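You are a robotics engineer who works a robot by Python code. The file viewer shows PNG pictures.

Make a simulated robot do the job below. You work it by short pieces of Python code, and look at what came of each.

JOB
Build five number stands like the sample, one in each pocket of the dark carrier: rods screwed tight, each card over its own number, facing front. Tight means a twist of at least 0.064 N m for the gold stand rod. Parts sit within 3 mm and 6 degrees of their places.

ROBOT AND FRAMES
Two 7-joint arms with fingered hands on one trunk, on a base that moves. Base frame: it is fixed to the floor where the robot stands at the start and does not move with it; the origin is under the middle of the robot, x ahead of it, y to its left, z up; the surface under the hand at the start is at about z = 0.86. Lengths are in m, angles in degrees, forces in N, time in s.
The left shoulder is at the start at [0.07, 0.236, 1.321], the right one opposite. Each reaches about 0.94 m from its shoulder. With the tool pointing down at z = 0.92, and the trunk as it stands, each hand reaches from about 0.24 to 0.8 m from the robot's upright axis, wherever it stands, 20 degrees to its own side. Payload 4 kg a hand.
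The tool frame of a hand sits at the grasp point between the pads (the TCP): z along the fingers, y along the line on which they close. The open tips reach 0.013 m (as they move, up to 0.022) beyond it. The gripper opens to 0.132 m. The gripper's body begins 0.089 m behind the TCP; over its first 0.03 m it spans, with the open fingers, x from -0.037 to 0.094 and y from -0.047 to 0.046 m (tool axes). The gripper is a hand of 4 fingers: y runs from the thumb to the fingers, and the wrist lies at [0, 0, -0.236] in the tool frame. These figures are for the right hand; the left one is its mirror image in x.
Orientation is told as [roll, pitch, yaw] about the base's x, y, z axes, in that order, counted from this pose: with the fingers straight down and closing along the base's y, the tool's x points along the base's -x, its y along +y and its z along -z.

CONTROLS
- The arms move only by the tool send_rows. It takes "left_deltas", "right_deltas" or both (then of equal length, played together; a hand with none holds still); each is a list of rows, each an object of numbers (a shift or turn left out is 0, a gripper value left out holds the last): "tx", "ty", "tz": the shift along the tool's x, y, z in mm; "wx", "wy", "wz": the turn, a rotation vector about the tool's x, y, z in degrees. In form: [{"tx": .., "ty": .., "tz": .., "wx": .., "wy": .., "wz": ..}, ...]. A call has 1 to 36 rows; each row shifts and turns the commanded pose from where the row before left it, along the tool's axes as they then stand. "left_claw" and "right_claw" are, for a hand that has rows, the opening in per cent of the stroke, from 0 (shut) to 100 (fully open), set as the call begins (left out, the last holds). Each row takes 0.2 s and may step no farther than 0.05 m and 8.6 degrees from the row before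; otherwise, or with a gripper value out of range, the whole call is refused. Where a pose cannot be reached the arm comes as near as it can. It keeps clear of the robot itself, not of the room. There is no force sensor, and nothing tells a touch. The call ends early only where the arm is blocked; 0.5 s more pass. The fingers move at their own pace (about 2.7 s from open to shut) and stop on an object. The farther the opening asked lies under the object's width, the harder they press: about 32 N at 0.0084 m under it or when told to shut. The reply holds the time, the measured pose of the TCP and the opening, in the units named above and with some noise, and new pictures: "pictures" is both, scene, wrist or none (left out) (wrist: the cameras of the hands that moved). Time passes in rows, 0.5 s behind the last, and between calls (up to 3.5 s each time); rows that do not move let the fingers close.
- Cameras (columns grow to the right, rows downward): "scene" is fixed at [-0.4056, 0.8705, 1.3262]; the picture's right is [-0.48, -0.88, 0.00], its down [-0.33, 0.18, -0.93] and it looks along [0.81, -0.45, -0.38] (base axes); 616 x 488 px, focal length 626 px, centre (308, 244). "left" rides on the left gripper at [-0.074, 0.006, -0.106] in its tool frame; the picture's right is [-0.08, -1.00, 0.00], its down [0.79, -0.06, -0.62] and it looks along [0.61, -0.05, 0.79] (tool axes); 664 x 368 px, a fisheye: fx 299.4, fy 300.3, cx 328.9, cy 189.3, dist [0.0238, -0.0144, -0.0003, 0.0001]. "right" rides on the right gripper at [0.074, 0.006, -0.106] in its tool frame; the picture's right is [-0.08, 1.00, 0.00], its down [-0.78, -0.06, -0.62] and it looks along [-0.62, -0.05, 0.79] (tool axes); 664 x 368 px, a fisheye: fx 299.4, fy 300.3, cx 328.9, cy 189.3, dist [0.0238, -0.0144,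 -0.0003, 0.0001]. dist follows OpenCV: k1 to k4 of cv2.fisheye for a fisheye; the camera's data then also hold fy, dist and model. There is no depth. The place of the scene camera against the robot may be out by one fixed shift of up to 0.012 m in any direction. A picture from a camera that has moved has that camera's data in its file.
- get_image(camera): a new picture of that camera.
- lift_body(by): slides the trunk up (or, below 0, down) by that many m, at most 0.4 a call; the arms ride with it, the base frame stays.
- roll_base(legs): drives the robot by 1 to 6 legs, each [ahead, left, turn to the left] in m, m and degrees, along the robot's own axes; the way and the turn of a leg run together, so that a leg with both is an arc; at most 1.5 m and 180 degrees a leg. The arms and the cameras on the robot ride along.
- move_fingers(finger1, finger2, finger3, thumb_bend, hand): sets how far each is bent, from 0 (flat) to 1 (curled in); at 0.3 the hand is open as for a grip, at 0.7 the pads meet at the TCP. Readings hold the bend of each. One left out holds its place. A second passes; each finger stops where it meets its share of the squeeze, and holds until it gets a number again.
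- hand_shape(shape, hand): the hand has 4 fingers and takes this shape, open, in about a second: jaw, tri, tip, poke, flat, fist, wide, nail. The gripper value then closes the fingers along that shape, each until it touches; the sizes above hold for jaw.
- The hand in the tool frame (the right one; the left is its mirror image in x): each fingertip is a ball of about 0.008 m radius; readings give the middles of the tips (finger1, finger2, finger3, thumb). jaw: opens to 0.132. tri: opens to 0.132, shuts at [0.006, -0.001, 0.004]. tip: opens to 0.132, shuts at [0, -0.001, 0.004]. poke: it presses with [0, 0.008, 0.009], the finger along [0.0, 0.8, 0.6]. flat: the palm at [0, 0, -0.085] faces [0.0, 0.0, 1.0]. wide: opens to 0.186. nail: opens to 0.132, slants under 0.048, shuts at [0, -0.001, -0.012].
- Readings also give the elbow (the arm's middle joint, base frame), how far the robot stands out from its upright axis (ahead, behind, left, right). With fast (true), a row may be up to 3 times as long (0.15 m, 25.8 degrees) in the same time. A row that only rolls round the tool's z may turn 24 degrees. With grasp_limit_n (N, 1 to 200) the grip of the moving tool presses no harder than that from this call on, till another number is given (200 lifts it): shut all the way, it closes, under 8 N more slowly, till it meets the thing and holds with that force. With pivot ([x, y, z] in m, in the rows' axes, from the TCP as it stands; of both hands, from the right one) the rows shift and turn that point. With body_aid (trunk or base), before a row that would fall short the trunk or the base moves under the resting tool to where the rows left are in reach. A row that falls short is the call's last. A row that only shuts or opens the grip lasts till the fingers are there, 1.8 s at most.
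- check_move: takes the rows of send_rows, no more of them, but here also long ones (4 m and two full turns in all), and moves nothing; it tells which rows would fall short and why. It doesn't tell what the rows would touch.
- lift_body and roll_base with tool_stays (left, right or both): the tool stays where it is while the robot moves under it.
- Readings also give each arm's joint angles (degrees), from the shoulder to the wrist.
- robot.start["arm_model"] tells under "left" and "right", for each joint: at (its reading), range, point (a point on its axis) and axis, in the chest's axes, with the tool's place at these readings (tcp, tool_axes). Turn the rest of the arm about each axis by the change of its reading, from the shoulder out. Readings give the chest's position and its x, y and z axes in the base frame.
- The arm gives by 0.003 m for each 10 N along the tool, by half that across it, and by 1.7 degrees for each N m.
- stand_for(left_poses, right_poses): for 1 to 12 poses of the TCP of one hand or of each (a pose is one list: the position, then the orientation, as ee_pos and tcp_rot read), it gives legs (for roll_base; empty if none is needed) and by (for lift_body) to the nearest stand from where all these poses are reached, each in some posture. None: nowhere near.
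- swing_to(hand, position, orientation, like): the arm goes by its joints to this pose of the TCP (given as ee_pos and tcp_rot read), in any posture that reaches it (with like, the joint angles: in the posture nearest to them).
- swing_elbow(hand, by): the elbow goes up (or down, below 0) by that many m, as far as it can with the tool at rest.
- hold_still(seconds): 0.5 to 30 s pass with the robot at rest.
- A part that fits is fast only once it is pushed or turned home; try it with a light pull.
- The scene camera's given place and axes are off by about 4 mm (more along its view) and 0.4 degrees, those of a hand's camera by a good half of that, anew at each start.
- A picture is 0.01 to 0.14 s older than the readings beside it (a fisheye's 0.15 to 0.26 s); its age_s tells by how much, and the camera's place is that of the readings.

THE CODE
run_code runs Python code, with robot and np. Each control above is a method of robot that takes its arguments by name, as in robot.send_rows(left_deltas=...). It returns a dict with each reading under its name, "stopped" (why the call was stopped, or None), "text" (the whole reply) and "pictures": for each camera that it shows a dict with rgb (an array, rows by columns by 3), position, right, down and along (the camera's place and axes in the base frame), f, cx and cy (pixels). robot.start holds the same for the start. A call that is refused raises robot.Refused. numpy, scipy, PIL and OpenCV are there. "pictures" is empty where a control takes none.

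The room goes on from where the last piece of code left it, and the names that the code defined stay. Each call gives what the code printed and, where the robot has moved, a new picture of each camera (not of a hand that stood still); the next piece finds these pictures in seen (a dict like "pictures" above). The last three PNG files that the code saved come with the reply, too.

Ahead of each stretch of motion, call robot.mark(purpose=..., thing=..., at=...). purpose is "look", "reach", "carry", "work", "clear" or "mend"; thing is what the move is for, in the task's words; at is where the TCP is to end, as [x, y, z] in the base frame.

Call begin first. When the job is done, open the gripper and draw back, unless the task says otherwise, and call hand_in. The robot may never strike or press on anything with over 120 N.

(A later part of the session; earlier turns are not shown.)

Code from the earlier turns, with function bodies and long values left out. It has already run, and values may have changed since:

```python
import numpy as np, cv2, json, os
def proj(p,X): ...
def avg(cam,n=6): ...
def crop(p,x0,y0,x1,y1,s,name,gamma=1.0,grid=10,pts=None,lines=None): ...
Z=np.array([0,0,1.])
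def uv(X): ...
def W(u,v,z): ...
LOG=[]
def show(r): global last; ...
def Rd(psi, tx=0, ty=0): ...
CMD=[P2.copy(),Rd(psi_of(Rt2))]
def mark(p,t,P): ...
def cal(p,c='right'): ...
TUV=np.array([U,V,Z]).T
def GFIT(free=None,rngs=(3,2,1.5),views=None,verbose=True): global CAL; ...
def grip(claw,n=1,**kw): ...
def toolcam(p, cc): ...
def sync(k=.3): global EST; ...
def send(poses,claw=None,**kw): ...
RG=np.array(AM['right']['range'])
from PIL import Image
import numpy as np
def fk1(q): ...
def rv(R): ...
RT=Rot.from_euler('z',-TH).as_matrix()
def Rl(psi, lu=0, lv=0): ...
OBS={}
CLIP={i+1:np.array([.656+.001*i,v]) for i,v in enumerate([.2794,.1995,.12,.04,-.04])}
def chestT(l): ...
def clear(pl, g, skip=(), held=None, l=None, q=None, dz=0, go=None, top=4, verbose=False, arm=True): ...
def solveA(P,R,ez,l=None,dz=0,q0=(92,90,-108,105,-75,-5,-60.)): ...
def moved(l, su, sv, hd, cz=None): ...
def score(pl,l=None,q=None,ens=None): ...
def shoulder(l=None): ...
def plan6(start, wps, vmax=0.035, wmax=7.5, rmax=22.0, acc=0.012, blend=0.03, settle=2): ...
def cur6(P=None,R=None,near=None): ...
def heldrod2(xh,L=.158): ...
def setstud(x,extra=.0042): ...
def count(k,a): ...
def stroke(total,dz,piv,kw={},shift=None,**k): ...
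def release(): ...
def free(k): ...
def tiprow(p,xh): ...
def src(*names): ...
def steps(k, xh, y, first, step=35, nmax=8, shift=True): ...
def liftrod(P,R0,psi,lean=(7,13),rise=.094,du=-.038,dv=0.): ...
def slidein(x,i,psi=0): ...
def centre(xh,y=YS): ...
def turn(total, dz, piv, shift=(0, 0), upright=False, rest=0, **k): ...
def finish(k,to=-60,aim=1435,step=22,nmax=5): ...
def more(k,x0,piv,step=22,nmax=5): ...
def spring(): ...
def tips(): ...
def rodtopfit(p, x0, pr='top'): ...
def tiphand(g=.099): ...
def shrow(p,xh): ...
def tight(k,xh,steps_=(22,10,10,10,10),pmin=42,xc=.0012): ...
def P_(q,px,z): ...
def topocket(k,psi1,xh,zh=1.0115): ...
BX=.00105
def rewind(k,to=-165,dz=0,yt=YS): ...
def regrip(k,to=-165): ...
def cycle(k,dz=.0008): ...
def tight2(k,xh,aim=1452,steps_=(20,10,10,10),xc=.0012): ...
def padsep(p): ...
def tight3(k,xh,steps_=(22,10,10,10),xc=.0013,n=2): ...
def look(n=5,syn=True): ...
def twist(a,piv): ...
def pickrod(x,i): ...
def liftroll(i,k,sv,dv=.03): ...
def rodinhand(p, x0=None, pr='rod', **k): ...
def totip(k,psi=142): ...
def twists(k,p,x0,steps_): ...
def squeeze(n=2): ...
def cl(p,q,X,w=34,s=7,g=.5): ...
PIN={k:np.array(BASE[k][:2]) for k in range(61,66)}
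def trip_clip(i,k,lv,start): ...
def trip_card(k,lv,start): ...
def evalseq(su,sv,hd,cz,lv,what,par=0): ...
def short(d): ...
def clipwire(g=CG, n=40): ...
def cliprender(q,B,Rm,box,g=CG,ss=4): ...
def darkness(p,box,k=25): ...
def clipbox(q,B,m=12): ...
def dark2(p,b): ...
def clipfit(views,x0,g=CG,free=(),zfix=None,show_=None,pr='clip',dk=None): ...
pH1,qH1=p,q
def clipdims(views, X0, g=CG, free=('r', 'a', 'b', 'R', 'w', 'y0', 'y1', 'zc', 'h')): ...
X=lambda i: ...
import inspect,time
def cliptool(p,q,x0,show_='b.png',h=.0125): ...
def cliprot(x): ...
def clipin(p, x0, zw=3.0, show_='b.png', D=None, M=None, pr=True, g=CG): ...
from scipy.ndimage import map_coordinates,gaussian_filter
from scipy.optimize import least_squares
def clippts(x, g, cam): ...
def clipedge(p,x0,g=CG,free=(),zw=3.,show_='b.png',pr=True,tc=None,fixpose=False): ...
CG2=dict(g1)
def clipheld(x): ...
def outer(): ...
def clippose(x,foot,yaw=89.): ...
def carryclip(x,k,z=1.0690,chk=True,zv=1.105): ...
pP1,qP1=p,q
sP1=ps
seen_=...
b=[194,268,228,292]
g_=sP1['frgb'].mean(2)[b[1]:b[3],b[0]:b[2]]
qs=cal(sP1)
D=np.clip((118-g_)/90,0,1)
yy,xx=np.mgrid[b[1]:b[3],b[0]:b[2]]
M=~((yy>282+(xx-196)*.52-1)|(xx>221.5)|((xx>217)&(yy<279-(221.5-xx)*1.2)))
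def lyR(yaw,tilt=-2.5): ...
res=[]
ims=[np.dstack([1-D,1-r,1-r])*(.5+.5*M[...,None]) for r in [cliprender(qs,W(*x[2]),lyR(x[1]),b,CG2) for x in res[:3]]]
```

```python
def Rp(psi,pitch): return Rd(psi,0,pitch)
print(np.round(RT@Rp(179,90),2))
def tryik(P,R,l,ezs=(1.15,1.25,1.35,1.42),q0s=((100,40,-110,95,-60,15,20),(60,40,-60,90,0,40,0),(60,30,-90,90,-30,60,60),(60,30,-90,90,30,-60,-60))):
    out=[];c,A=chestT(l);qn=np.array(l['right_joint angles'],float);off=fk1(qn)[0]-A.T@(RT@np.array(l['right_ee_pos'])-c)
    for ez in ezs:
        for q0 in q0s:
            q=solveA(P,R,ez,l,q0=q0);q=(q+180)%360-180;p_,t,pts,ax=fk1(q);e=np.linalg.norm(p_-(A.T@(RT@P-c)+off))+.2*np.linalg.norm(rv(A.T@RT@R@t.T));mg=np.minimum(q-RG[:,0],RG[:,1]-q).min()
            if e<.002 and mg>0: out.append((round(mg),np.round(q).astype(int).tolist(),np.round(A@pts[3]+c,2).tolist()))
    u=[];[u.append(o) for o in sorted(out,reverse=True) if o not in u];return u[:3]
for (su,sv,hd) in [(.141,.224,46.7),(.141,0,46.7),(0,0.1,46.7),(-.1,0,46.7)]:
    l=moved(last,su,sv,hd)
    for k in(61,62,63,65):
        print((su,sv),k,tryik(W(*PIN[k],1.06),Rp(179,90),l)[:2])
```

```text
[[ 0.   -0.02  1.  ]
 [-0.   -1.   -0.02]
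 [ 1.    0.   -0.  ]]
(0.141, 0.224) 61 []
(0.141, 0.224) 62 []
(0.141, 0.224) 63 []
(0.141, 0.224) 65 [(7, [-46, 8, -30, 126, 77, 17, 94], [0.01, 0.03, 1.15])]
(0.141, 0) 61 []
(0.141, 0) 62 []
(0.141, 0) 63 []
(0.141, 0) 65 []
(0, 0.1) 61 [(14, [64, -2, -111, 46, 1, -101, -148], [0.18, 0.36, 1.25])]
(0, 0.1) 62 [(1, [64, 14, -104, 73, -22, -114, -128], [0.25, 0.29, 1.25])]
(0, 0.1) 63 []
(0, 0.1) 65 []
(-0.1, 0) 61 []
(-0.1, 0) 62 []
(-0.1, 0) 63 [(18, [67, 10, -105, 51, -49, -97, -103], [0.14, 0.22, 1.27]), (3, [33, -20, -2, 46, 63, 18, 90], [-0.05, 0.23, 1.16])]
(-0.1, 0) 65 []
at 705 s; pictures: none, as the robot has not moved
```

```python
def ikall(P,R,l,n=14,seed=0):
    c,A=chestT(l);qn=np.array(l['right_joint angles'],float);off=fk1(qn)[0]-A.T@(RT@np.array(l['right_ee_pos'])-c);Pc=A.T@(RT@P-c)+off;Rc=A.T@RT@R;rng=np.random.default_rng(seed);mid=RG.mean(1);hw=(RG[:,1]-RG[:,0])/2;out=[]
    for i in range(n):
        q=mid+hw*rng.uniform(-.8,.8,7)
        for it in range(70):
            p_,t,pts,ax=fk1(q);J=np.vstack([np.cross(ax,p_-pts).T,.3*ax.T]);e=np.r_[Pc-p_,.3*rv(Rc@t.T)];Jp=J.T@np.linalg.inv(J@J.T+1e-4*np.eye(6))
            g=-((q-mid)/hw)**5*6*(it<62);dq=np.degrees(Jp@e)+(np.eye(7)-Jp@J)@g;q=np.clip(q+dq*min(1,15/max(np.abs(dq).max(),1e-9)),RG[:,0],RG[:,1])
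        if np.linalg.norm(e)<.002: out.append((int(np.minimum(q-RG[:,0],RG[:,1]-q).min()),np.round(q).astype(int).tolist(),np.round(A@pts[3]+c,2).tolist()))
    out.sort(reverse=True);u=[]
    for o in out:
        if all(np.abs(np.array(o[1])-x[1]).max()>30 for x in u): u.append(o)
    return u[:2]
t0=time.time()
for (su,sv,hd) in [(.141,.224,46.7),(0,.224,46.7),(-.1,.224,46.7),(-.1,0.1,20),(-.2,0.1,20)]:
    l=moved(last,su,sv,hd)
    for k in(61,63,65):
        print((su,sv,hd),k,ikall(W(*PIN[k],1.06),Rp(179,90),l))
print(time.time()-t0)
```

```text
(0.141, 0.224, 46.7) 61 []
(0.141, 0.224, 46.7) 63 [(9, [-25, -14, -32, 110, 70, 22, 78], [-0.01, 0.21, 1.1])]
(0.141, 0.224, 46.7) 65 [(16, [-50, 1, -24, 127, 67, 20, 92], [-0.03, 0.05, 1.16])]
(0, 0.224, 46.7) 61 [(4, [15, -19, -20, 69, 72, 11, 86], [-0.01, 0.39, 1.1])]
(0, 0.224, 46.7) 63 [(17, [-11, -6, -18, 106, 64, 5, 80], [-0.06, 0.23, 1.07])]
(0, 0.224, 46.7) 65 [(21, [-36, 9, -9, 122, 60, 0, 95], [-0.08, 0.06, 1.11])]
(-0.1, 0.224, 46.7) 61 [(12, [67, 20, -104, 67, -40, -103, -111], [0.18, 0.39, 1.27]), (10, [25, -12, -14, 59, 67, 6, 92], [-0.04, 0.41, 1.12])]
(-0.1, 0.224, 46.7) 63 [(23, [-1, 2, -13, 96, 61, -4, 87], [-0.08, 0.24, 1.06]), (1, [63, 47, -105, 99, -43, -114, -103], [0.23, 0.23, 1.28])]
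(-0.1, 0.224, 46.7) 65 [(27, [-24, 4, 9, 114, 41, -5, 96], [-0.15, 0.12, 1.08])]
(-0.1, 0.1, 20) 61 []
(-0.1, 0.1, 20) 63 [(8, [10, -14, -42, 74, 65, 3, 87], [-0.06, 0.23, 1.09]), (7, [70, 5, -118, 81, -28, -107, -118], [0.21, 0.21, 1.28])]
(-0.1, 0.1, 20) 65 [(25, [-9, 3, -29, 105, 50, -2, 85], [-0.12, 0.09, 1.06]), (0, [76, 27, -129, 106, -34, -114, -103], [0.24, 0.08, 1.31])]
(-0.2, 0.1, 20) 61 []
(-0.2, 0.1, 20) 63 [(22, [75, 0, -124, 63, -41, -89, -102], [0.1, 0.24, 1.3]), (15, [74, 4, -131, 67, 17, -91, -152], [0.11, 0.21, 1.29])]
(-0.2, 0.1, 20) 65 [(30, [8, 12, -34, 90, 54, -12, 98], [-0.11, 0.08, 1.07]), (15, [80, 22, -129, 89, -59, -99, -78], [0.14, 0.11, 1.33])]
13.174280405044556
at 705 s; pictures: none, as the robot has not moved
```

```python
x1=clipfit([(pH1,qH1)],[.6548,.2796,.870,.5],zfix=True,g=CG2)
OBS['peg1']=('c',np.array([.6556,.2785]),.003,.87,.88);OBS['fallen']=('b',np.array([.65,.365,.877]),np.array([.025,.035,.008]),np.eye(3))
CLIP[2]=np.array([.6567,.1990]);print(CLIP)
def toclip(i,zv=1.10,z=.8865):
    s=cur6();Rg=Rl(90.5);e=cur6(W(*CLIP[i],z)-Rg@np.array([BX,.0003,0]),Rg);d=e[:2]-s[:2];f=min(.6,(.50-s[0])/d[0])
    wps=[(s[0],s[1],max(zv,s[2]+.012),*s[3:]),(*(s[:2]+f*d),zv,*e[3:]),(e[0],e[1],.975,*e[3:]),(e[0],e[1],.93,*e[3:]),tuple(e)]
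    return plan6(s,wps,vmax=.04,acc=.010,blend=.04)
pl=toclip(2);print(len(pl));clear(pl,.031,held=tiphand(),go=.132,top=6);print(score(pl))
```

```text
clip [0.6548 0.279  0.87   1.3683] {} rms 0.115
{1: array([0.655, 0.28 ]), 2: array([0.6567, 0.199 ]), 3: array([0.657 , 0.1207]), 4: array([0.6583, 0.0402]), 5: array([ 0.6594, -0.0395])}
23
  model0: err 0 margin 12 (j3) elbow z 1.379..1.498 end [0.461 0.09  1.379] [  84   74 -128   72  -48   11  -41] dq 7
  model1: err 0 margin 11 (j5) elbow z 1.372..1.504 end [0.458 0.085 1.372] [  79   75 -119   71  -51    9  -43] dq 7
  gaps: trayfloor 4 (f1 at [0.657 0.2   0.886]); clip2 8 (f2 at [0.657 0.2   0.921]); table 10 (f1 at [0.657 0.2   0.886]); card64 21 (thumb at [0.657 0.2   0.906]); P61 22 (thumb at [0.386 0.658 1.09 ]); P62 29 (f3 at [0.457 0.538 1.1  ]); shelf 39 (arm at [0.477 0.504 1.1  ])
(array([0.039 , 0.0405, 0.037 ]), array([11.5688, 11.3177,  9.694 ]), array([0., 0., 0.]), array([1.3791, 1.3715, 1.3782]))
at 705 s; pictures: none, as the robot has not moved
```

```python
mark('reach','clip',pl[-1][0])
send(pl,24);tips()
def clipdown(i):
    p,q=look();x=clipfit([(p,q)],[*CLIP[i],.870,.5],zfix=True,g=CG2,pr=None);t=1000*EST[1].T@(W(x[0],x[1],.8825)-EST[0])
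    xe=clipedge(p,[*t,0,0,0],g=CG2,zw=8);print('  clip at',np.round(x,4),'tool',np.round(t,1),'est',np.round(cur6(*EST),4));return p,q,xe
p,q,xe=clipdown(2);pG4,qG4=p,q
crop(p,200,230,460,350,5,'a.png',gamma=.6);sS2=avg('scene',10);crop(sS2,190,255,240,300,20,'c.png',gamma=.6)
```

```text
t 710.9 stop None uvz [0.657  0.1986 0.8846] rpy [ 0.1  0.1 90.4] gap 0.0307 q [81.0, 74.1, -123.1, 71.4, -49.2, 10.0, -41.7] chest 1.4115
  meas [0.6566 0.1991 0.8853] psi 90.25 meas-cmd mm [-0.3 -0.9 -1.2] deg(tool) [-0.06  0.02  0.25]
  rows 23 dt 5.6
  tips [[23.5, 103.1, -12.4], [0.0, 23.8, 4.9], [-23.0, 100.5, -10.7], [0.0, -24.3, 4.6]] [0.0, 0.6, 0.02, 0.61] tip 0.0307
  in hand [ 0.5  1.8  2.5 -0.3 -0.7 -0.4] foot [ 0.4  1.8 15. ] n [11 61 40  2  5  2] rms 0.45 {}
  clip at [0.6553 0.1981 0.87   1.3494] tool [0.7 1.5 2.4] est [ 0.6568  0.1989  0.8849 90.3253 -0.0814 -0.0585]
at 711 s; pictures: scene, right, b.png, a.png, c.png
```

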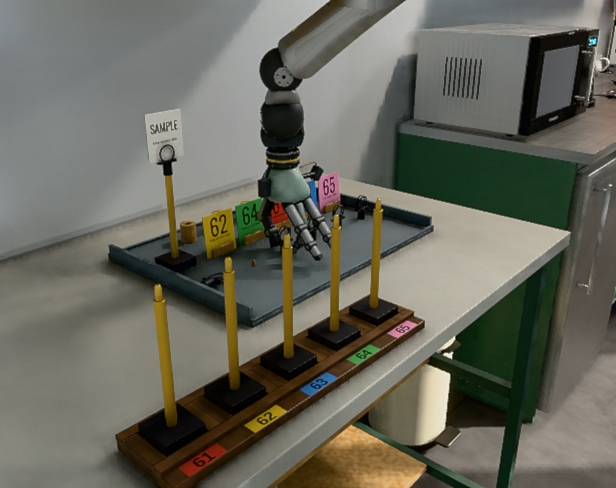

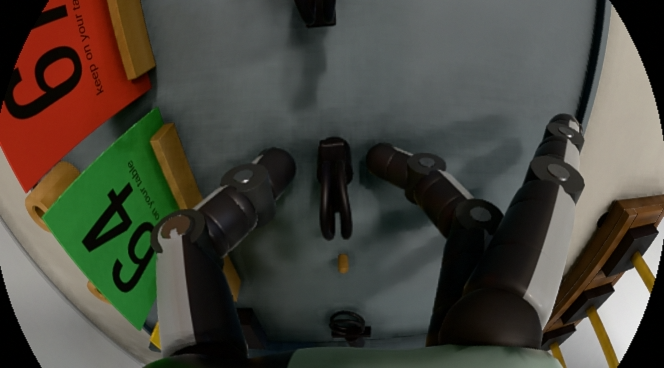

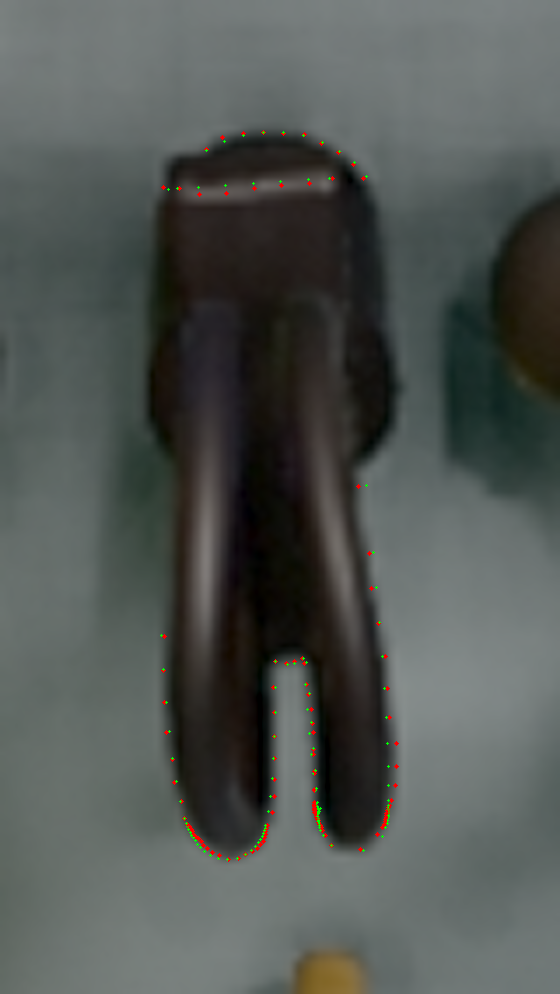

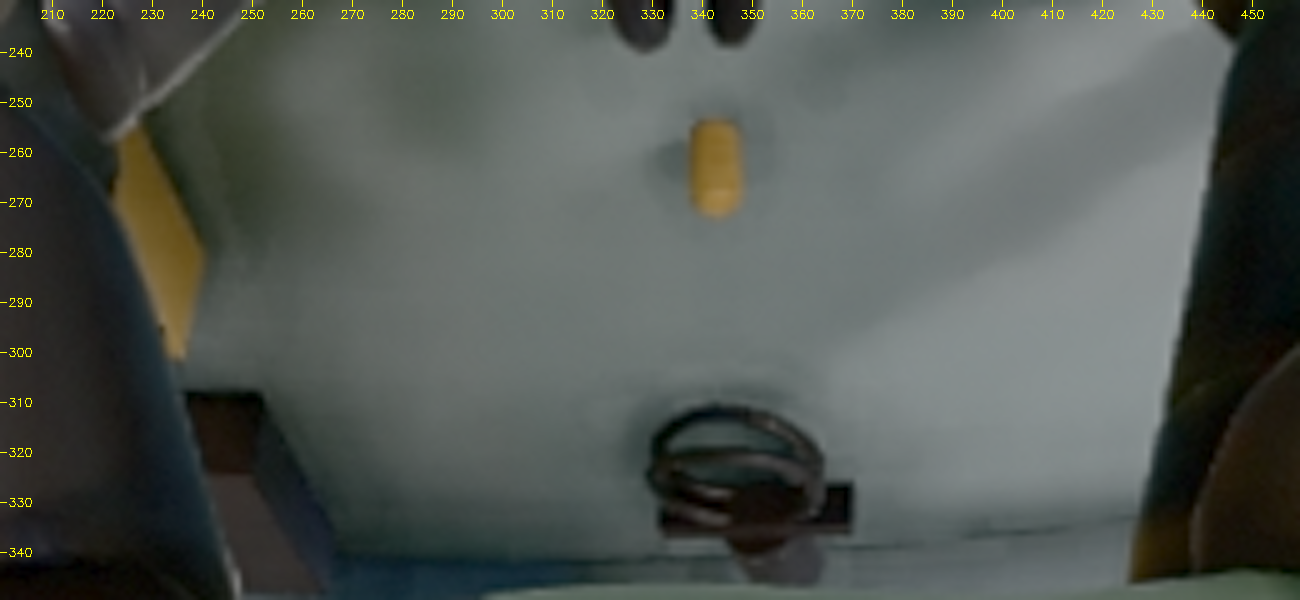

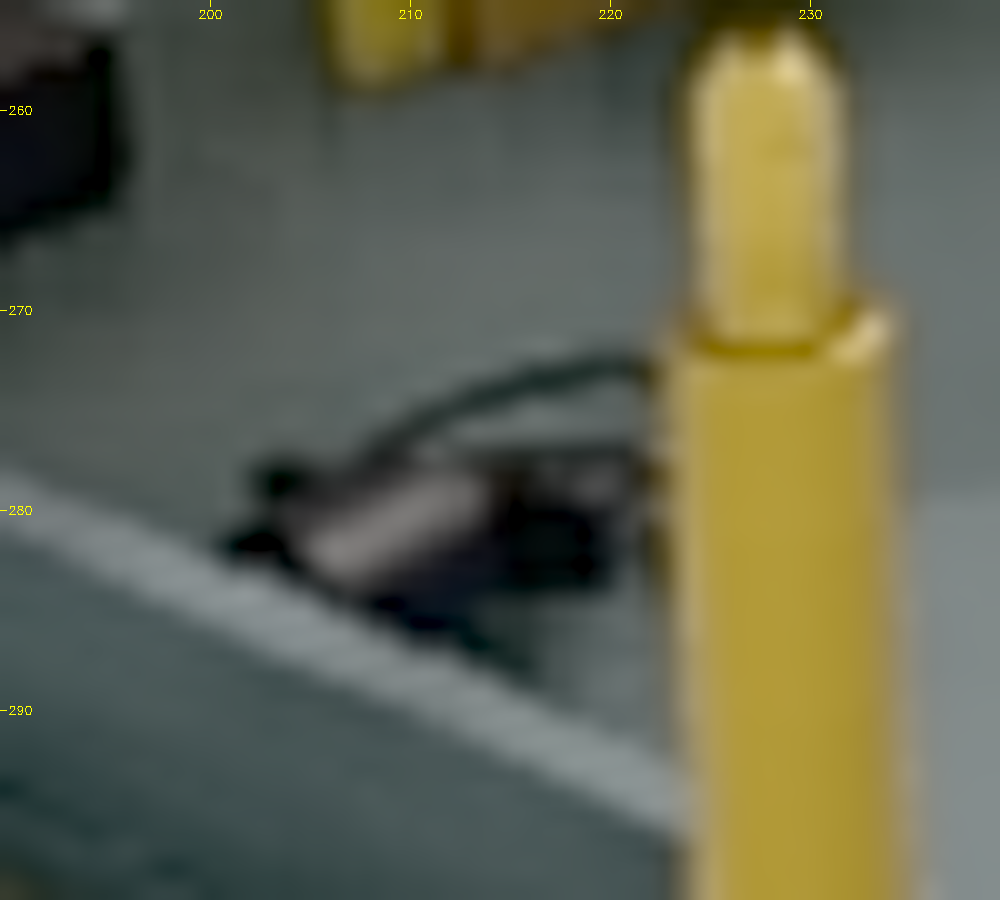

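```python
def clipclose(xe,N=10):
    d=CMD[1]@(np.array([xe[0]-1.0,xe[1]-.0,xe[2]-3.8])/1000);d=np.where(np.abs(d)<.0003,0,d);P,R=CMD[0]+d,CMD[1].copy()
    send([(P,R),(P,R)],0,grasp_limit_n=N);tips();p,q=look();return p,clipedge(p,[1,0,3.5,2,0,0],g=CG2,zw=6)
p,XC=clipclose([.6,1.6,2.5]);pG5=p
crop(p,260,120,400,260,6,'a.png',gamma=.6)
```

```text
t 711.8 stop None uvz [0.6554 0.1995 0.888 ] rpy [ 0.1  0.1 90.4] gap 0.0138 q [81.3, 74.5, -122.9, 72.0, -49.5, 9.6, -41.7] chest 1.4115
  meas [0.6568 0.2    0.8869] psi 90.24 meas-cmd mm [ 1.4 -0.2 -0.4] deg(tool) [ 0.01 -0.04  0.2 ]
  rows 2 dt 0.9
  tips [[23.5, 103.1, -12.4], [0.0, 15.2, 5.1], [-23.0, 100.6, -9.7], [0.2, -16.7, 4.3]] [0.0, 0.66, 0.03, 0.66] tip 0.0138
  in hand [ 2.2 -0.4  3.5  2.4 -0.5  6.2] foot [ 2.1 -0.9 16. ] n [11 18 38  0  4  0] rms 0.5 {}
at 712 s; pictures: scene, right, b.png, a.png
```

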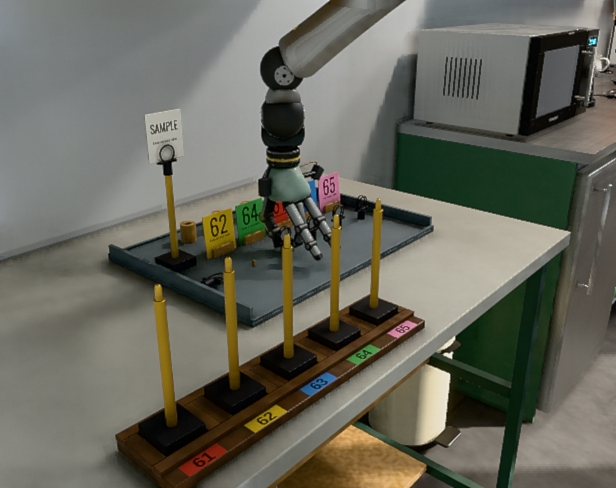

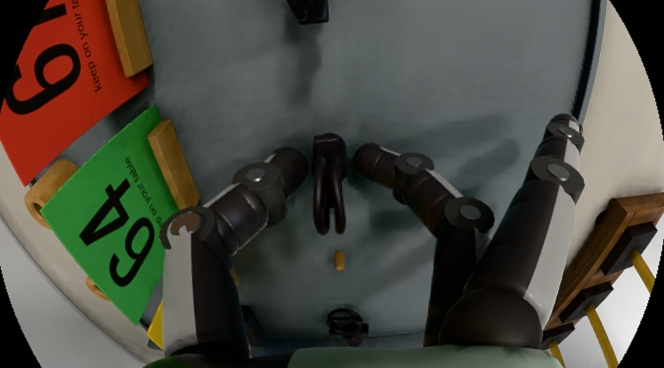

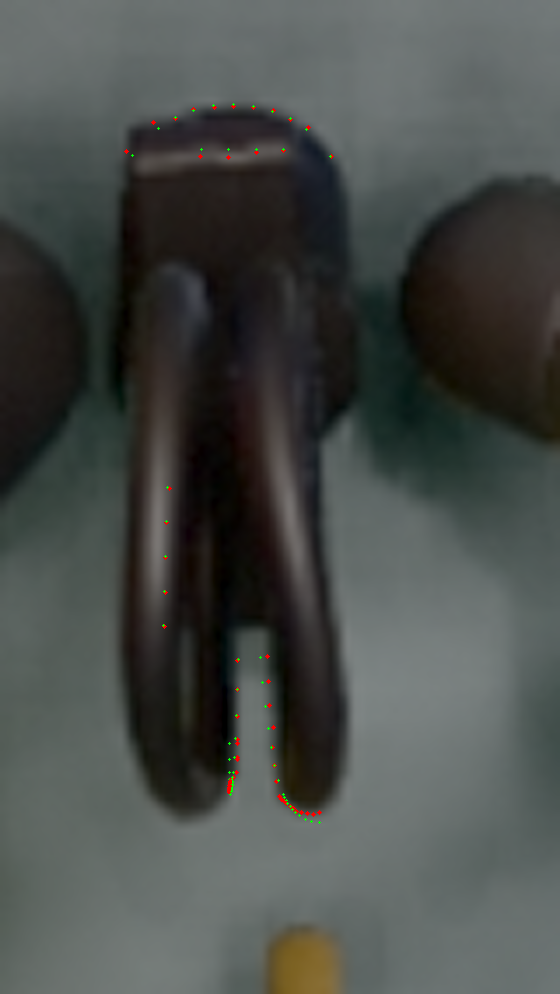

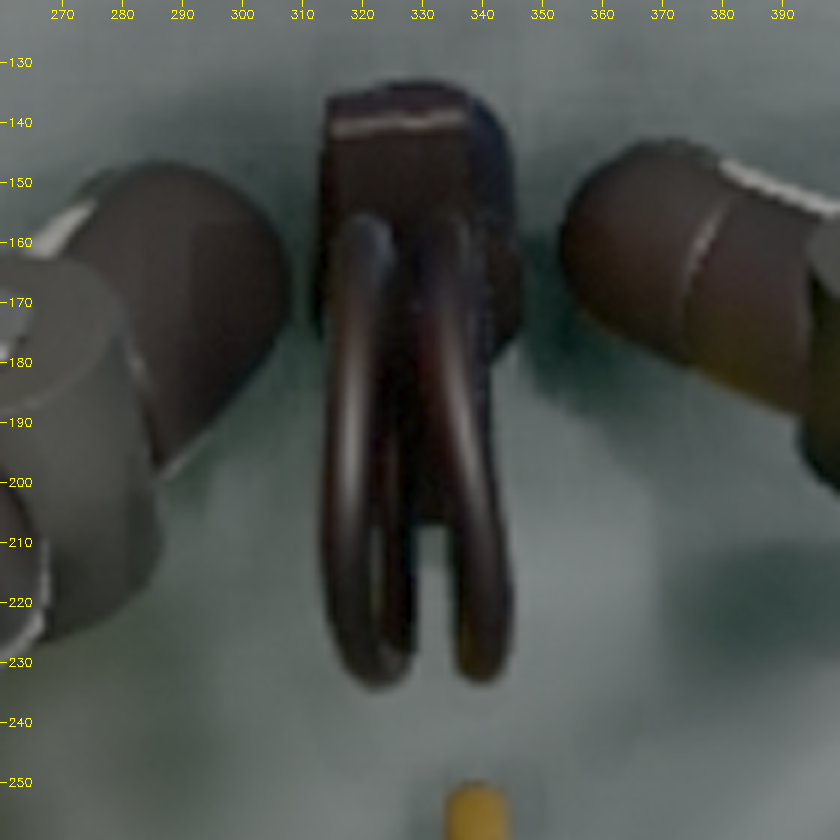

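```python
xe=clipedge(pG5,[1.3,-.3,4.3,0,0,0],g=CG2,zw=6,show_=None)
grip(0,n=1,grasp_limit_n=10);tips()
p,q=look();pG6=p
def clipbest(p,x0s,**kw):
    best=None;tc=toolcam(p,CAL['right']);b=[296,118,376,260];D=dark2(p,b)
    for x0 in x0s:
        x=clipedge(p,x0,g=CG2,zw=6,show_=None,pr=False);R=cliprot(x);r=cliprender(tc,x[:3]/1000-R@[0,0,.0125],R,b,CG2);M=~p['mask'][b[1]:b[3],b[0]:b[2]];e=(((r-D)*M)**2).sum()
        if best is None or e<best[0]: best=(e,x,x0)
    return clipedge(p,np.r_[best[1][:2],best[2][2],best[1][3:]],g=CG2,zw=6,**kw)
XC=clipbest(p,[[1.3,y,4,t,0,0] for y in(-1,.5) for t in(0,1.5,3)])
crop(p,260,120,400,260,6,'a.png',gamma=.6)
```

```text
in hand [ 1.7 -0.6  4.4  0.2 -0.4 -0.1] foot [ 1.6 -0.6 16.9] n [11 69 43  1  5  2] rms 0.45 {}
t 712.5 stop None uvz [0.6554 0.1995 0.8878] rpy [ 0.1  0.1 90.4] gap 0.0121 q [81.3, 74.5, -122.9, 72.0, -49.5, 9.6, -41.7] chest 1.4114
  meas [0.6568 0.1999 0.8868] psi 90.25 meas-cmd mm [ 1.1 -0.2 -0.6] deg(tool) [ 0.   -0.04  0.16]
  rows 1 dt 0.7
  tips [[23.3, 96.4, -5.9], [0.1, 12.3, 4.8], [-23.3, 93.3, -5.0], [-0.6, -14.5, 1.9]] [0.08, 0.67, 0.11, 0.66] tip 0.0121
  in hand [ 1.1 -0.3  4.   3.2  0.4 -0.4] foot [ 1.2 -0.9 16.5] n [13 42 41  2  5  2] rms 0.45 {}
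at 712 s; pictures: scene, b.png, a.png
```

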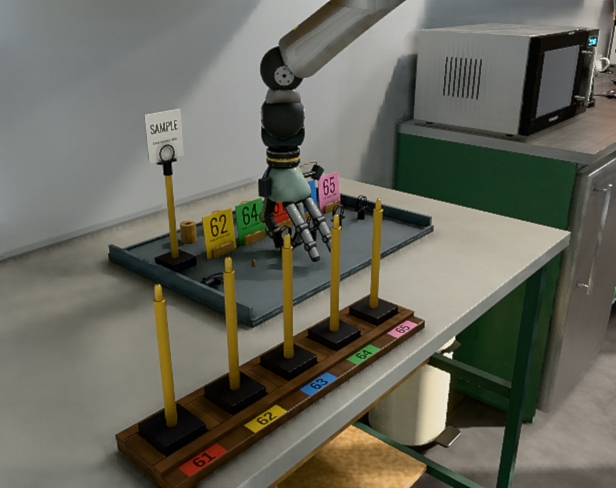

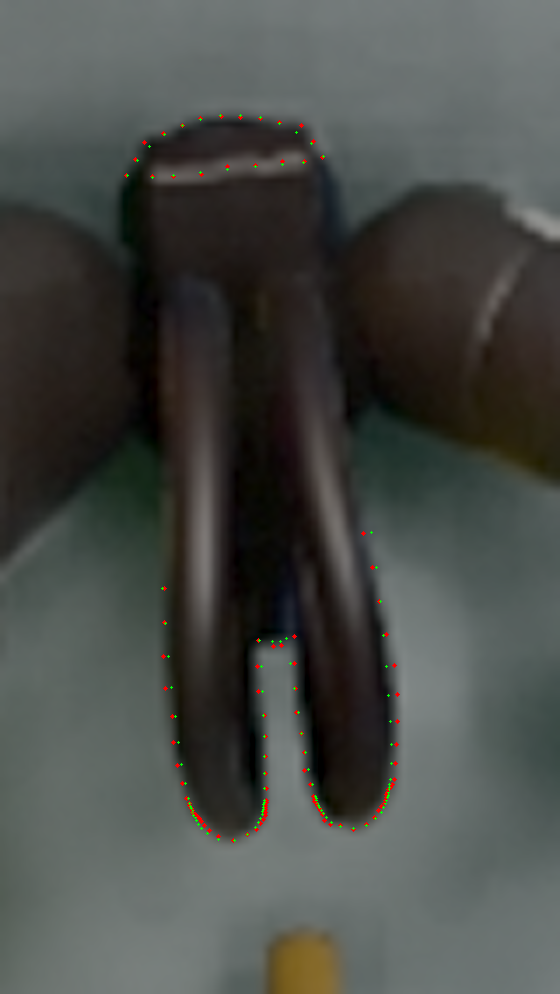

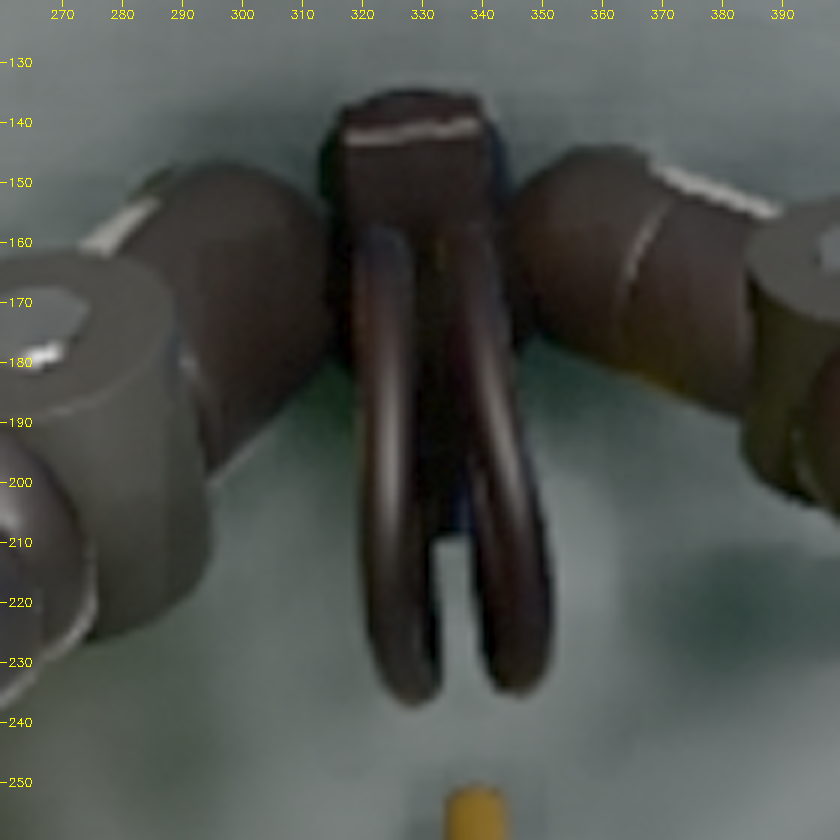

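```python
mark('carry','clip',clippose(XC,[*PIN[61],1.0445])[0])
P,R=CMD[0].copy(),CMD[1].copy()
send([(P+[0,0,d],R) for d in(.0,.002,.007,.014,.02,.023)],0,grasp_limit_n=5);tips()
p,q=look();pG7=p;XC=clipbest(p,[XC+[0,0,0,t,0,0] for t in(-2,0)])
crop(p,260,100,400,260,6,'a.png',gamma=.6)
```

```text
t 714.2 stop None uvz [0.6556 0.1995 0.9099] rpy [ 0.1  0.1 90.4] gap 0.0119 q [84.7, 77.0, -121.6, 74.7, -53.9, 8.0, -42.7] chest 1.4115
  meas [0.6542 0.2013 0.9111] psi 90.21 meas-cmd mm [-1.5  1.3  0.7] deg(tool) [-0.   -0.11  0.17]
  rows 6 dt 1.7
  tips [[23.2, 81.9, 2.2], [-0.1, 13.3, 4.9], [-23.4, 80.8, 3.5], [-0.6, -14.5, 1.9]] [0.22, 0.67, 0.23, 0.66] tip 0.0119
  in hand [ 1.2 -0.1  4.   3.6  0.1 -0.2] foot [ 1.2 -0.9 16.5] n [12 43 50  2  5  2] rms 0.51 {}
at 714 s; pictures: scene, right, b.png, a.png
```

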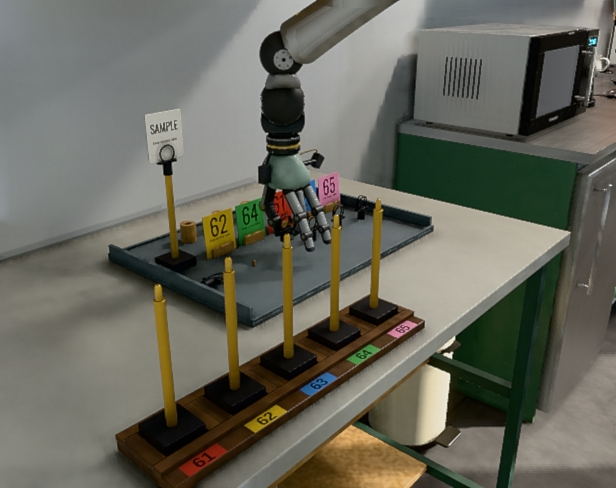

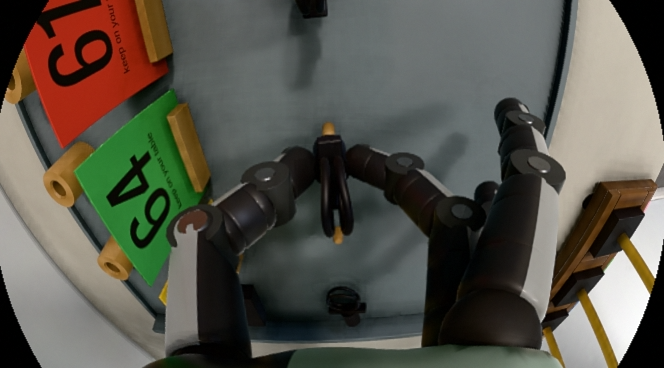

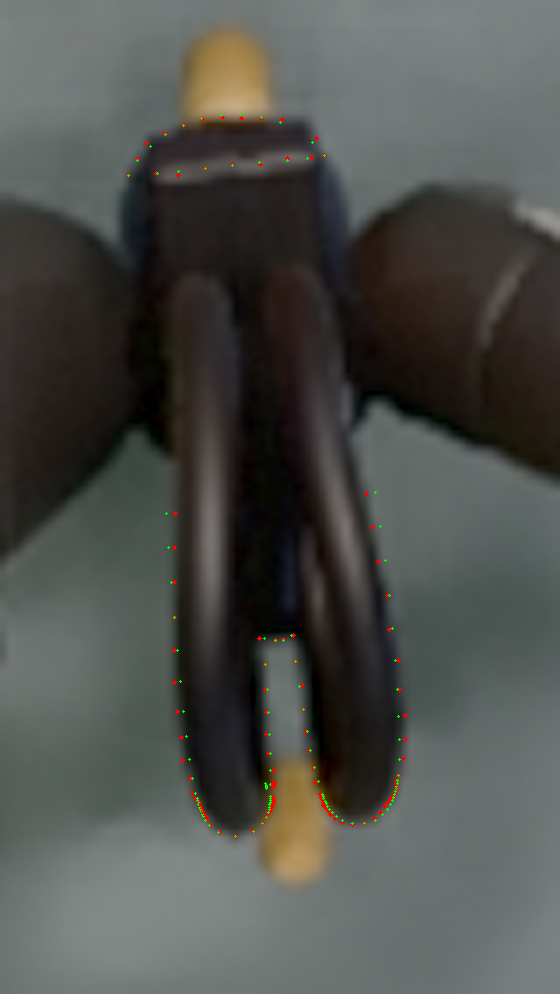

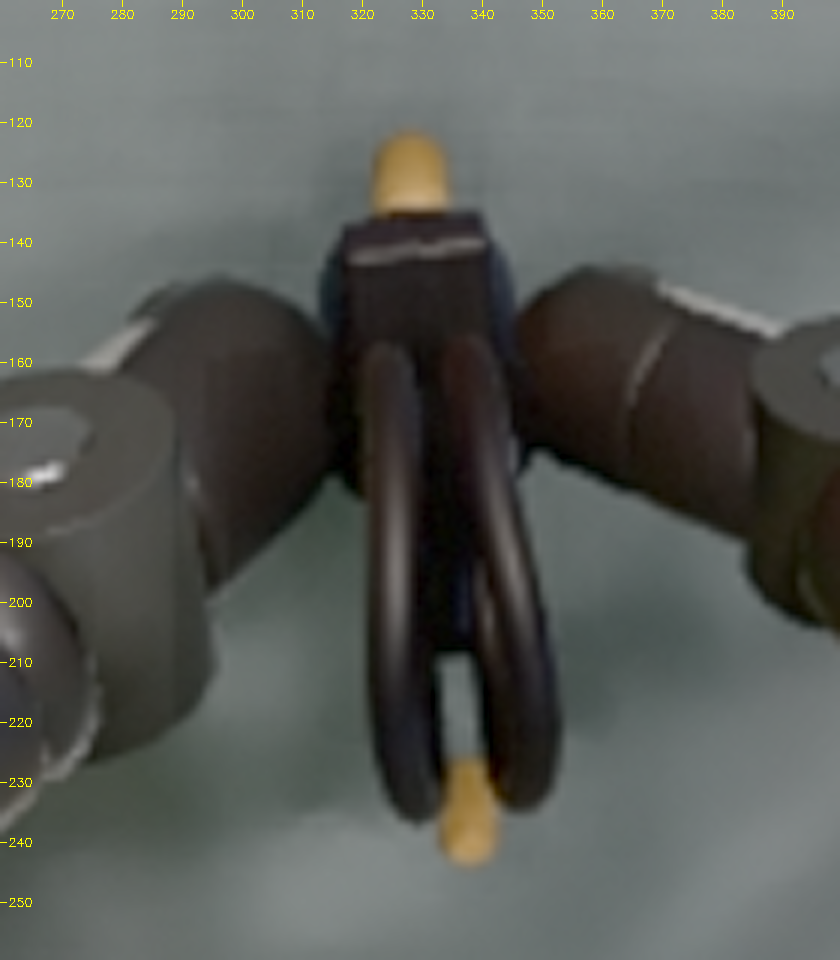

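```python
def carryclip(x,k,z=1.0680,zv=1.105,first=()):
    T=clippose(x,[*PIN[k],z]);e=cur6(*T);s=cur6();d=e[:2]-s[:2];mid=lambda f:s[3:]+f*(e[3:]-s[3:]);f=min(.45,(.53-s[0])/d[0])
    wps=[(s[0],s[1],.945,*s[3:]),(*(s[:2]+f*d),zv,*mid(.7)),(e[0],e[1],zv,*e[3:]),tuple(e)]
    return plan6(s,wps,vmax=.038,acc=.010,blend=.04),T
OBS.pop('clip2',None);OBS['peg2']=('c',np.array([.6556,.1985]),.003,.87,.88)
PIN[61]=np.array([.3852,.6587])
pl,T=carryclip(XC,61);clear(pl,.012,held=np.vstack([clipheld(XC),outer()]),top=5);sc_=score(pl);print(sc_)
assert sc_[0].min()>.02 and sc_[1].min()>3
send(pl);tips()
p,q=look(8);pP2,qP2=p,q;XC2=clipbest(p,[XC,XC+[1,0,0,0,0,0],XC-[1,0,0,0,0,0]])
crop(p,270,70,390,250,6,'a.png',gamma=.7)
ps=avg('scene',8);sP2=ps
c=proj(cal(ps),W(*PIN[61],1.07));crop(ps,c[0]-45,c[1]-55,c[0]+45,c[1]+40,10,'c.png',gamma=.6)
print(cur6(*EST),cur6())
```

```text
model0: err 0 margin 3 (j5) elbow z 1.386..1.494 end [0.443 0.384 1.483] [ 105   23 -116   90  -69   17   25] dq 5
  model1: err 0 margin 7 (j5) elbow z 1.386..1.497 end [0.443 0.384 1.483] [ 105   23 -116   90  -69   17   26] dq 6
  gaps: P61 4 (HELD at [0.385 0.66  1.084]); peg2 16 (HELD at [0.656 0.2   0.915]); R61 20 (HELD at [0.385 0.66  1.084]); card64 25 (thumb at [0.656 0.2   0.915]); trayfloor 27 (HELD at [0.656 0.2   0.915]); shelf 35 (arm at [0.489 0.483 1.105])
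(array([0.0346, 0.0351, 0.0361]), array([3.1783, 6.9207, 8.3167]), array([0., 0., 0.]), array([1.4825, 1.4832, 1.4793]))
t 719.7 stop None uvz [0.3816 0.6584 1.086 ] rpy [ 3.6 -0.1 89.3] gap 0.0119 q [105.5, 24.0, -115.8, 92.5, -68.2, 16.3, 25.8] chest 1.4088
  meas [0.3817 0.6581 1.0848] psi 89.28 meas-cmd mm [-3.6 -1.8  0.3] deg(tool) [ 0.02 -0.19 -0.5 ]
  rows 23 dt 5.5
  tips [[23.7, 83.3, 0.7], [-0.1, 13.3, 4.9], [-23.2, 81.6, 1.6], [-0.6, -14.5, 1.9]] [0.22, 0.67, 0.22, 0.66] tip 0.0119
  in hand [ 0.8 -0.2  4.   3.8  0.2 -0.4] foot [ 0.9 -1.  16.4] n [13 43 42  2  5  2] rms 0.43 {}
[ 0.3817  0.6582  1.0854 89.2867 -3.5944  0.2284] [ 0.3842  0.6594  1.0848 88.929  -3.6086  0.1569]
at 720 s; pictures: scene, right, b.png, a.png, c.png
```

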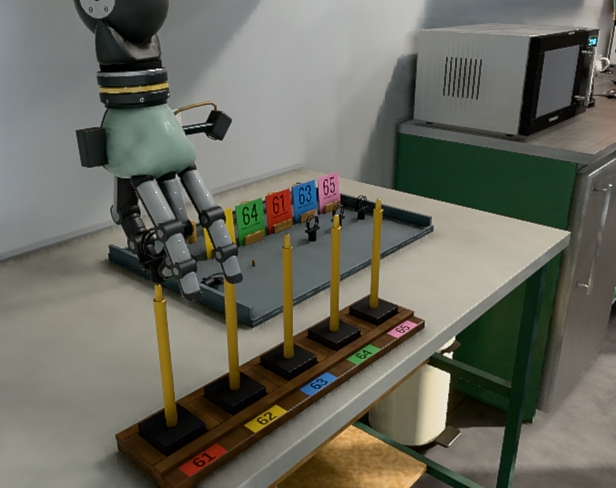

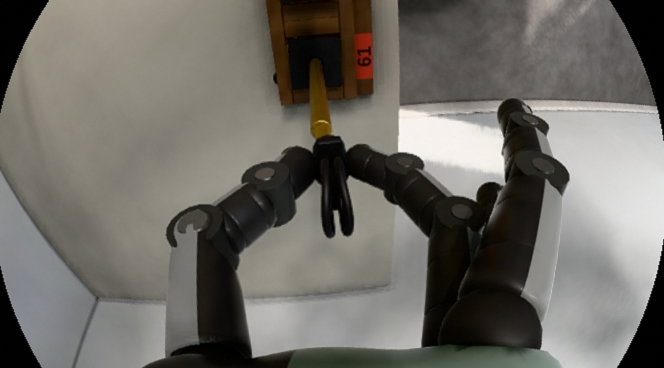

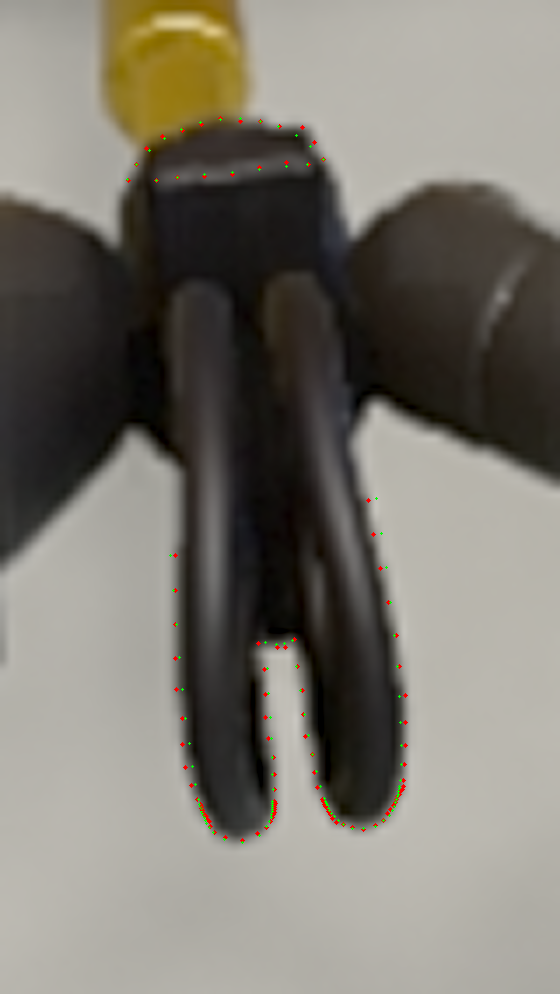

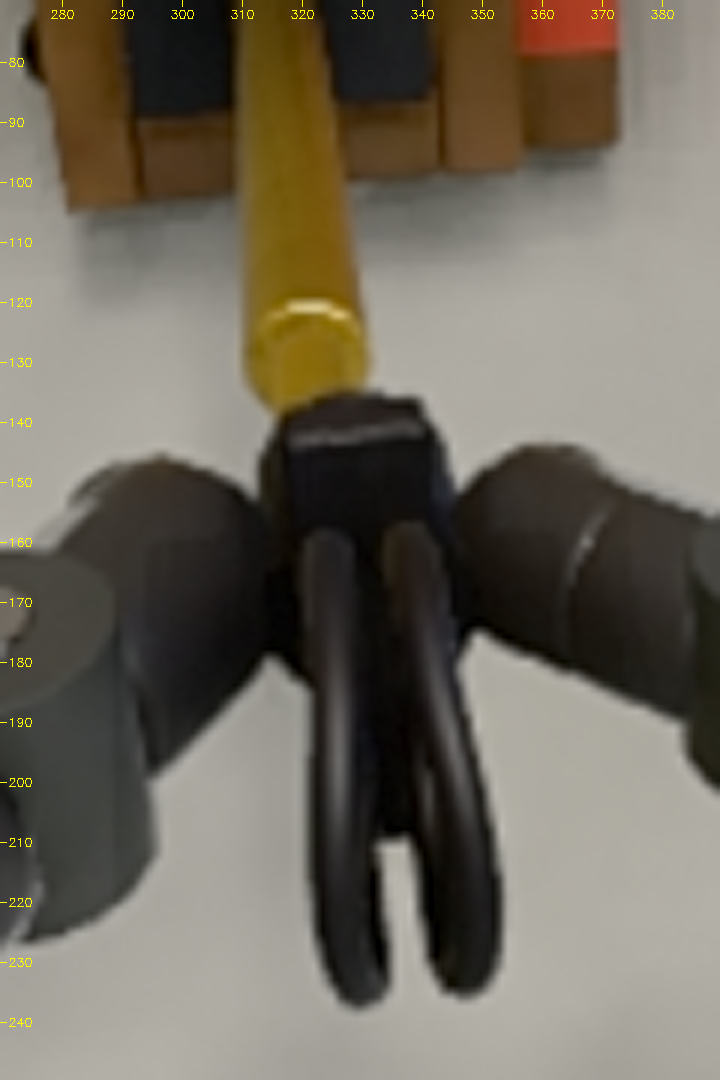

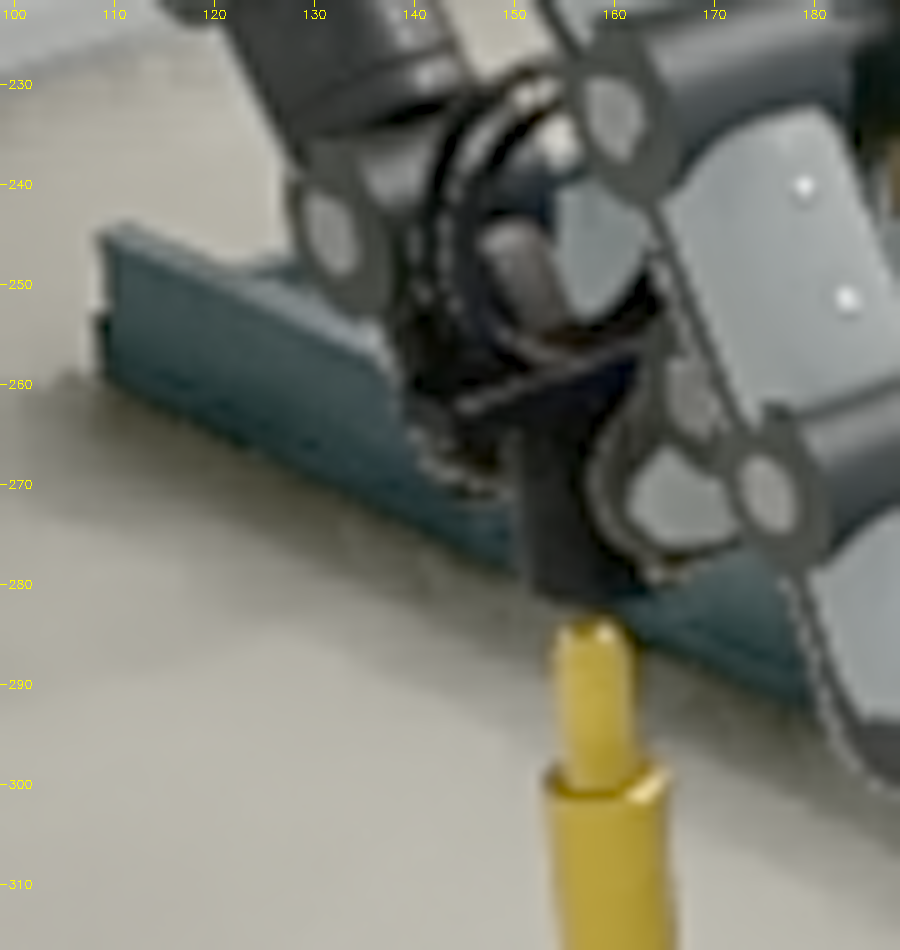

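```python
def pinfit(p,q,k,x0=None,show_='a.png',zs=1.0445,r=.0052,pr=True):
    # the rod's sides and the near rim of its shoulder; returns u, v of the axis
    F=p['frgb'];Y=gaussian_filter((F[...,0]+F[...,1])/2-F[...,2],.5)/gaussian_filter(F.mean(2)+25,.5);G=gaussian_filter(F.mean(2),.5);cam=np.array(q['position']);x=np.array([*(PIN[k] if x0 is None else x0),r]);zz=np.arange(.985,zs-.003,.002)
    def pts(x):
        C=np.array([W(x[0],x[1],z) for z in zz]);d=(W(x[0],x[1],0)-cam)*[1,1,0];d/=np.linalg.norm(d);n=np.cross(Z,d);th=np.radians(np.arange(-40,41,10));rim=-np.cos(th)[:,None]*d+np.sin(th)[:,None]*n
        return np.vstack([C+x[2]*n,C-x[2]*n,W(x[0],x[1],zs)+(x[2]-.0003)*rim]),np.vstack([np.tile(n,(len(C),1)),np.tile(-n,(len(C),1)),rim])
    for rg in(9,4,2,2):
        A,N=pts(x);a=proj(q,A);n=proj(q,A+.0005*N)-a;n/=np.linalg.norm(n,axis=1)[:,None];s=np.arange(-rg,rg+.01,.1);pf=lambda I,d:map_coordinates(I,[a[:,1,None]+n[:,1,None]*(s+d),a[:,0,None]+n[:,0,None]*(s+d)],order=3,mode='nearest')
        gr=pf(Y,-.6)-pf(Y,.6);K=np.arange(len(A))>=2*len(zz);gr[K]=(pf(G,0)-(pf(G,2)+pf(G,-2))/2)[K]/100;j=gr.argmax(1);ok=(gr.max(1)>.06)&(j>0)&(j<len(s)-1);m=a+n*s[j][:,None]
        f=lambda z:np.r_[(((proj(q,pts(z/1000)[0])-m)*n).sum(1)*np.where(K,2,1))[ok],(z[2]-1000*r)*3]
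        res=least_squares(f,1000*x,loss='soft_l1',f_scale=.4);x=res.x/1000
    if pr: print('  pin',np.round(x,4),'n',ok[~K].sum(),ok[K].sum(),'rms',round(float(np.sqrt(np.mean(res.fun**2))),2))
    if show_: c0=a.mean(0);crop(p,c0[0]-35,c0[1]-40,c0[0]+35,c0[1]+65,9,show_,gamma=.7,pts=m[ok],lines=[proj(q,pts(x)[0][K])])
    return x[:2]
def clipfoot(x,T=None):
    T=T or EST;R=cliprot(x);B=T[0]+T[1]@(x[:3]/1000-R@[0,0,.0125]);A=RT@T[1]@R
    print('  foot',uv(B),'lean u,v',np.round(np.degrees(A[:2,2]),1),'yaw',round(np.degrees(np.arctan2(A[1,0],A[0,0]))+90,1));return RT@B
pin=pinfit(pP2,qP2,61);ft=clipfoot(XC2);print(np.round(1000*(pin-ft[:2]),1))
print(pinfit(pP1,qP1,61,show_=None))
qs=cal(sP2)
def sceneclip(ps,k,B,Rm,name='c.png',s=12):
    qs=cal(ps);c=proj(qs,W(*PINS[k],1.06));b=[int(c[0])-32,int(c[1])-52,int(c[0])+32,int(c[1])+28];im=crop(ps,*b,s,None,gamma=.55);r=cliprender(qs,B,Rm,b,CG2)
    cs,_=cv2.findContours((cv2.resize(r,None,fx=s,fy=s,interpolation=cv2.INTER_CUBIC)>.5).astype(np.uint8),cv2.RETR_LIST,cv2.CHAIN_APPROX_NONE);i2=im.copy();cv2.drawContours(i2,cs,-1,(0,255,0),1)
    for z,rr in((1.0445,.0052),(1.058,.0034)):
        t=np.linspace(0,2*np.pi,40);P=proj(qs,np.array([W(PINS[k][0]+rr*np.cos(a),PINS[k][1]+rr*np.sin(a),z) for a in t]));cv2.polylines(i2,[np.round((P-b[:2]+.5)*s-.5).astype(np.int32)],False,(255,0,0),1)
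    Image.fromarray(np.hstack([im,i2])).save(name)
PINS={61:(0.3835,0.6605),62:(0.3819,0.5699),63:(0.3804,0.480),64:(0.3789,0.3903),65:(0.3776,0.2997)}
sceneclip(sP2,61,W(*(ft[:2]-pin+PINS[61]),ft[2]),EST[1]@cliprot(XC2))
```

```text
pin [0.3844 0.6587 0.0053] n 58 9 rms 0.55
  foot [0.3816 0.6574 1.0689] lean u,v [-0.2  0. ] yaw -0.3
[2.8 1.3]
  pin [0.3845 0.657  0.0053] n 58 9 rms 0.4
[0.3845 0.657 ]
at 720 s; pictures: a.png, c.png
```

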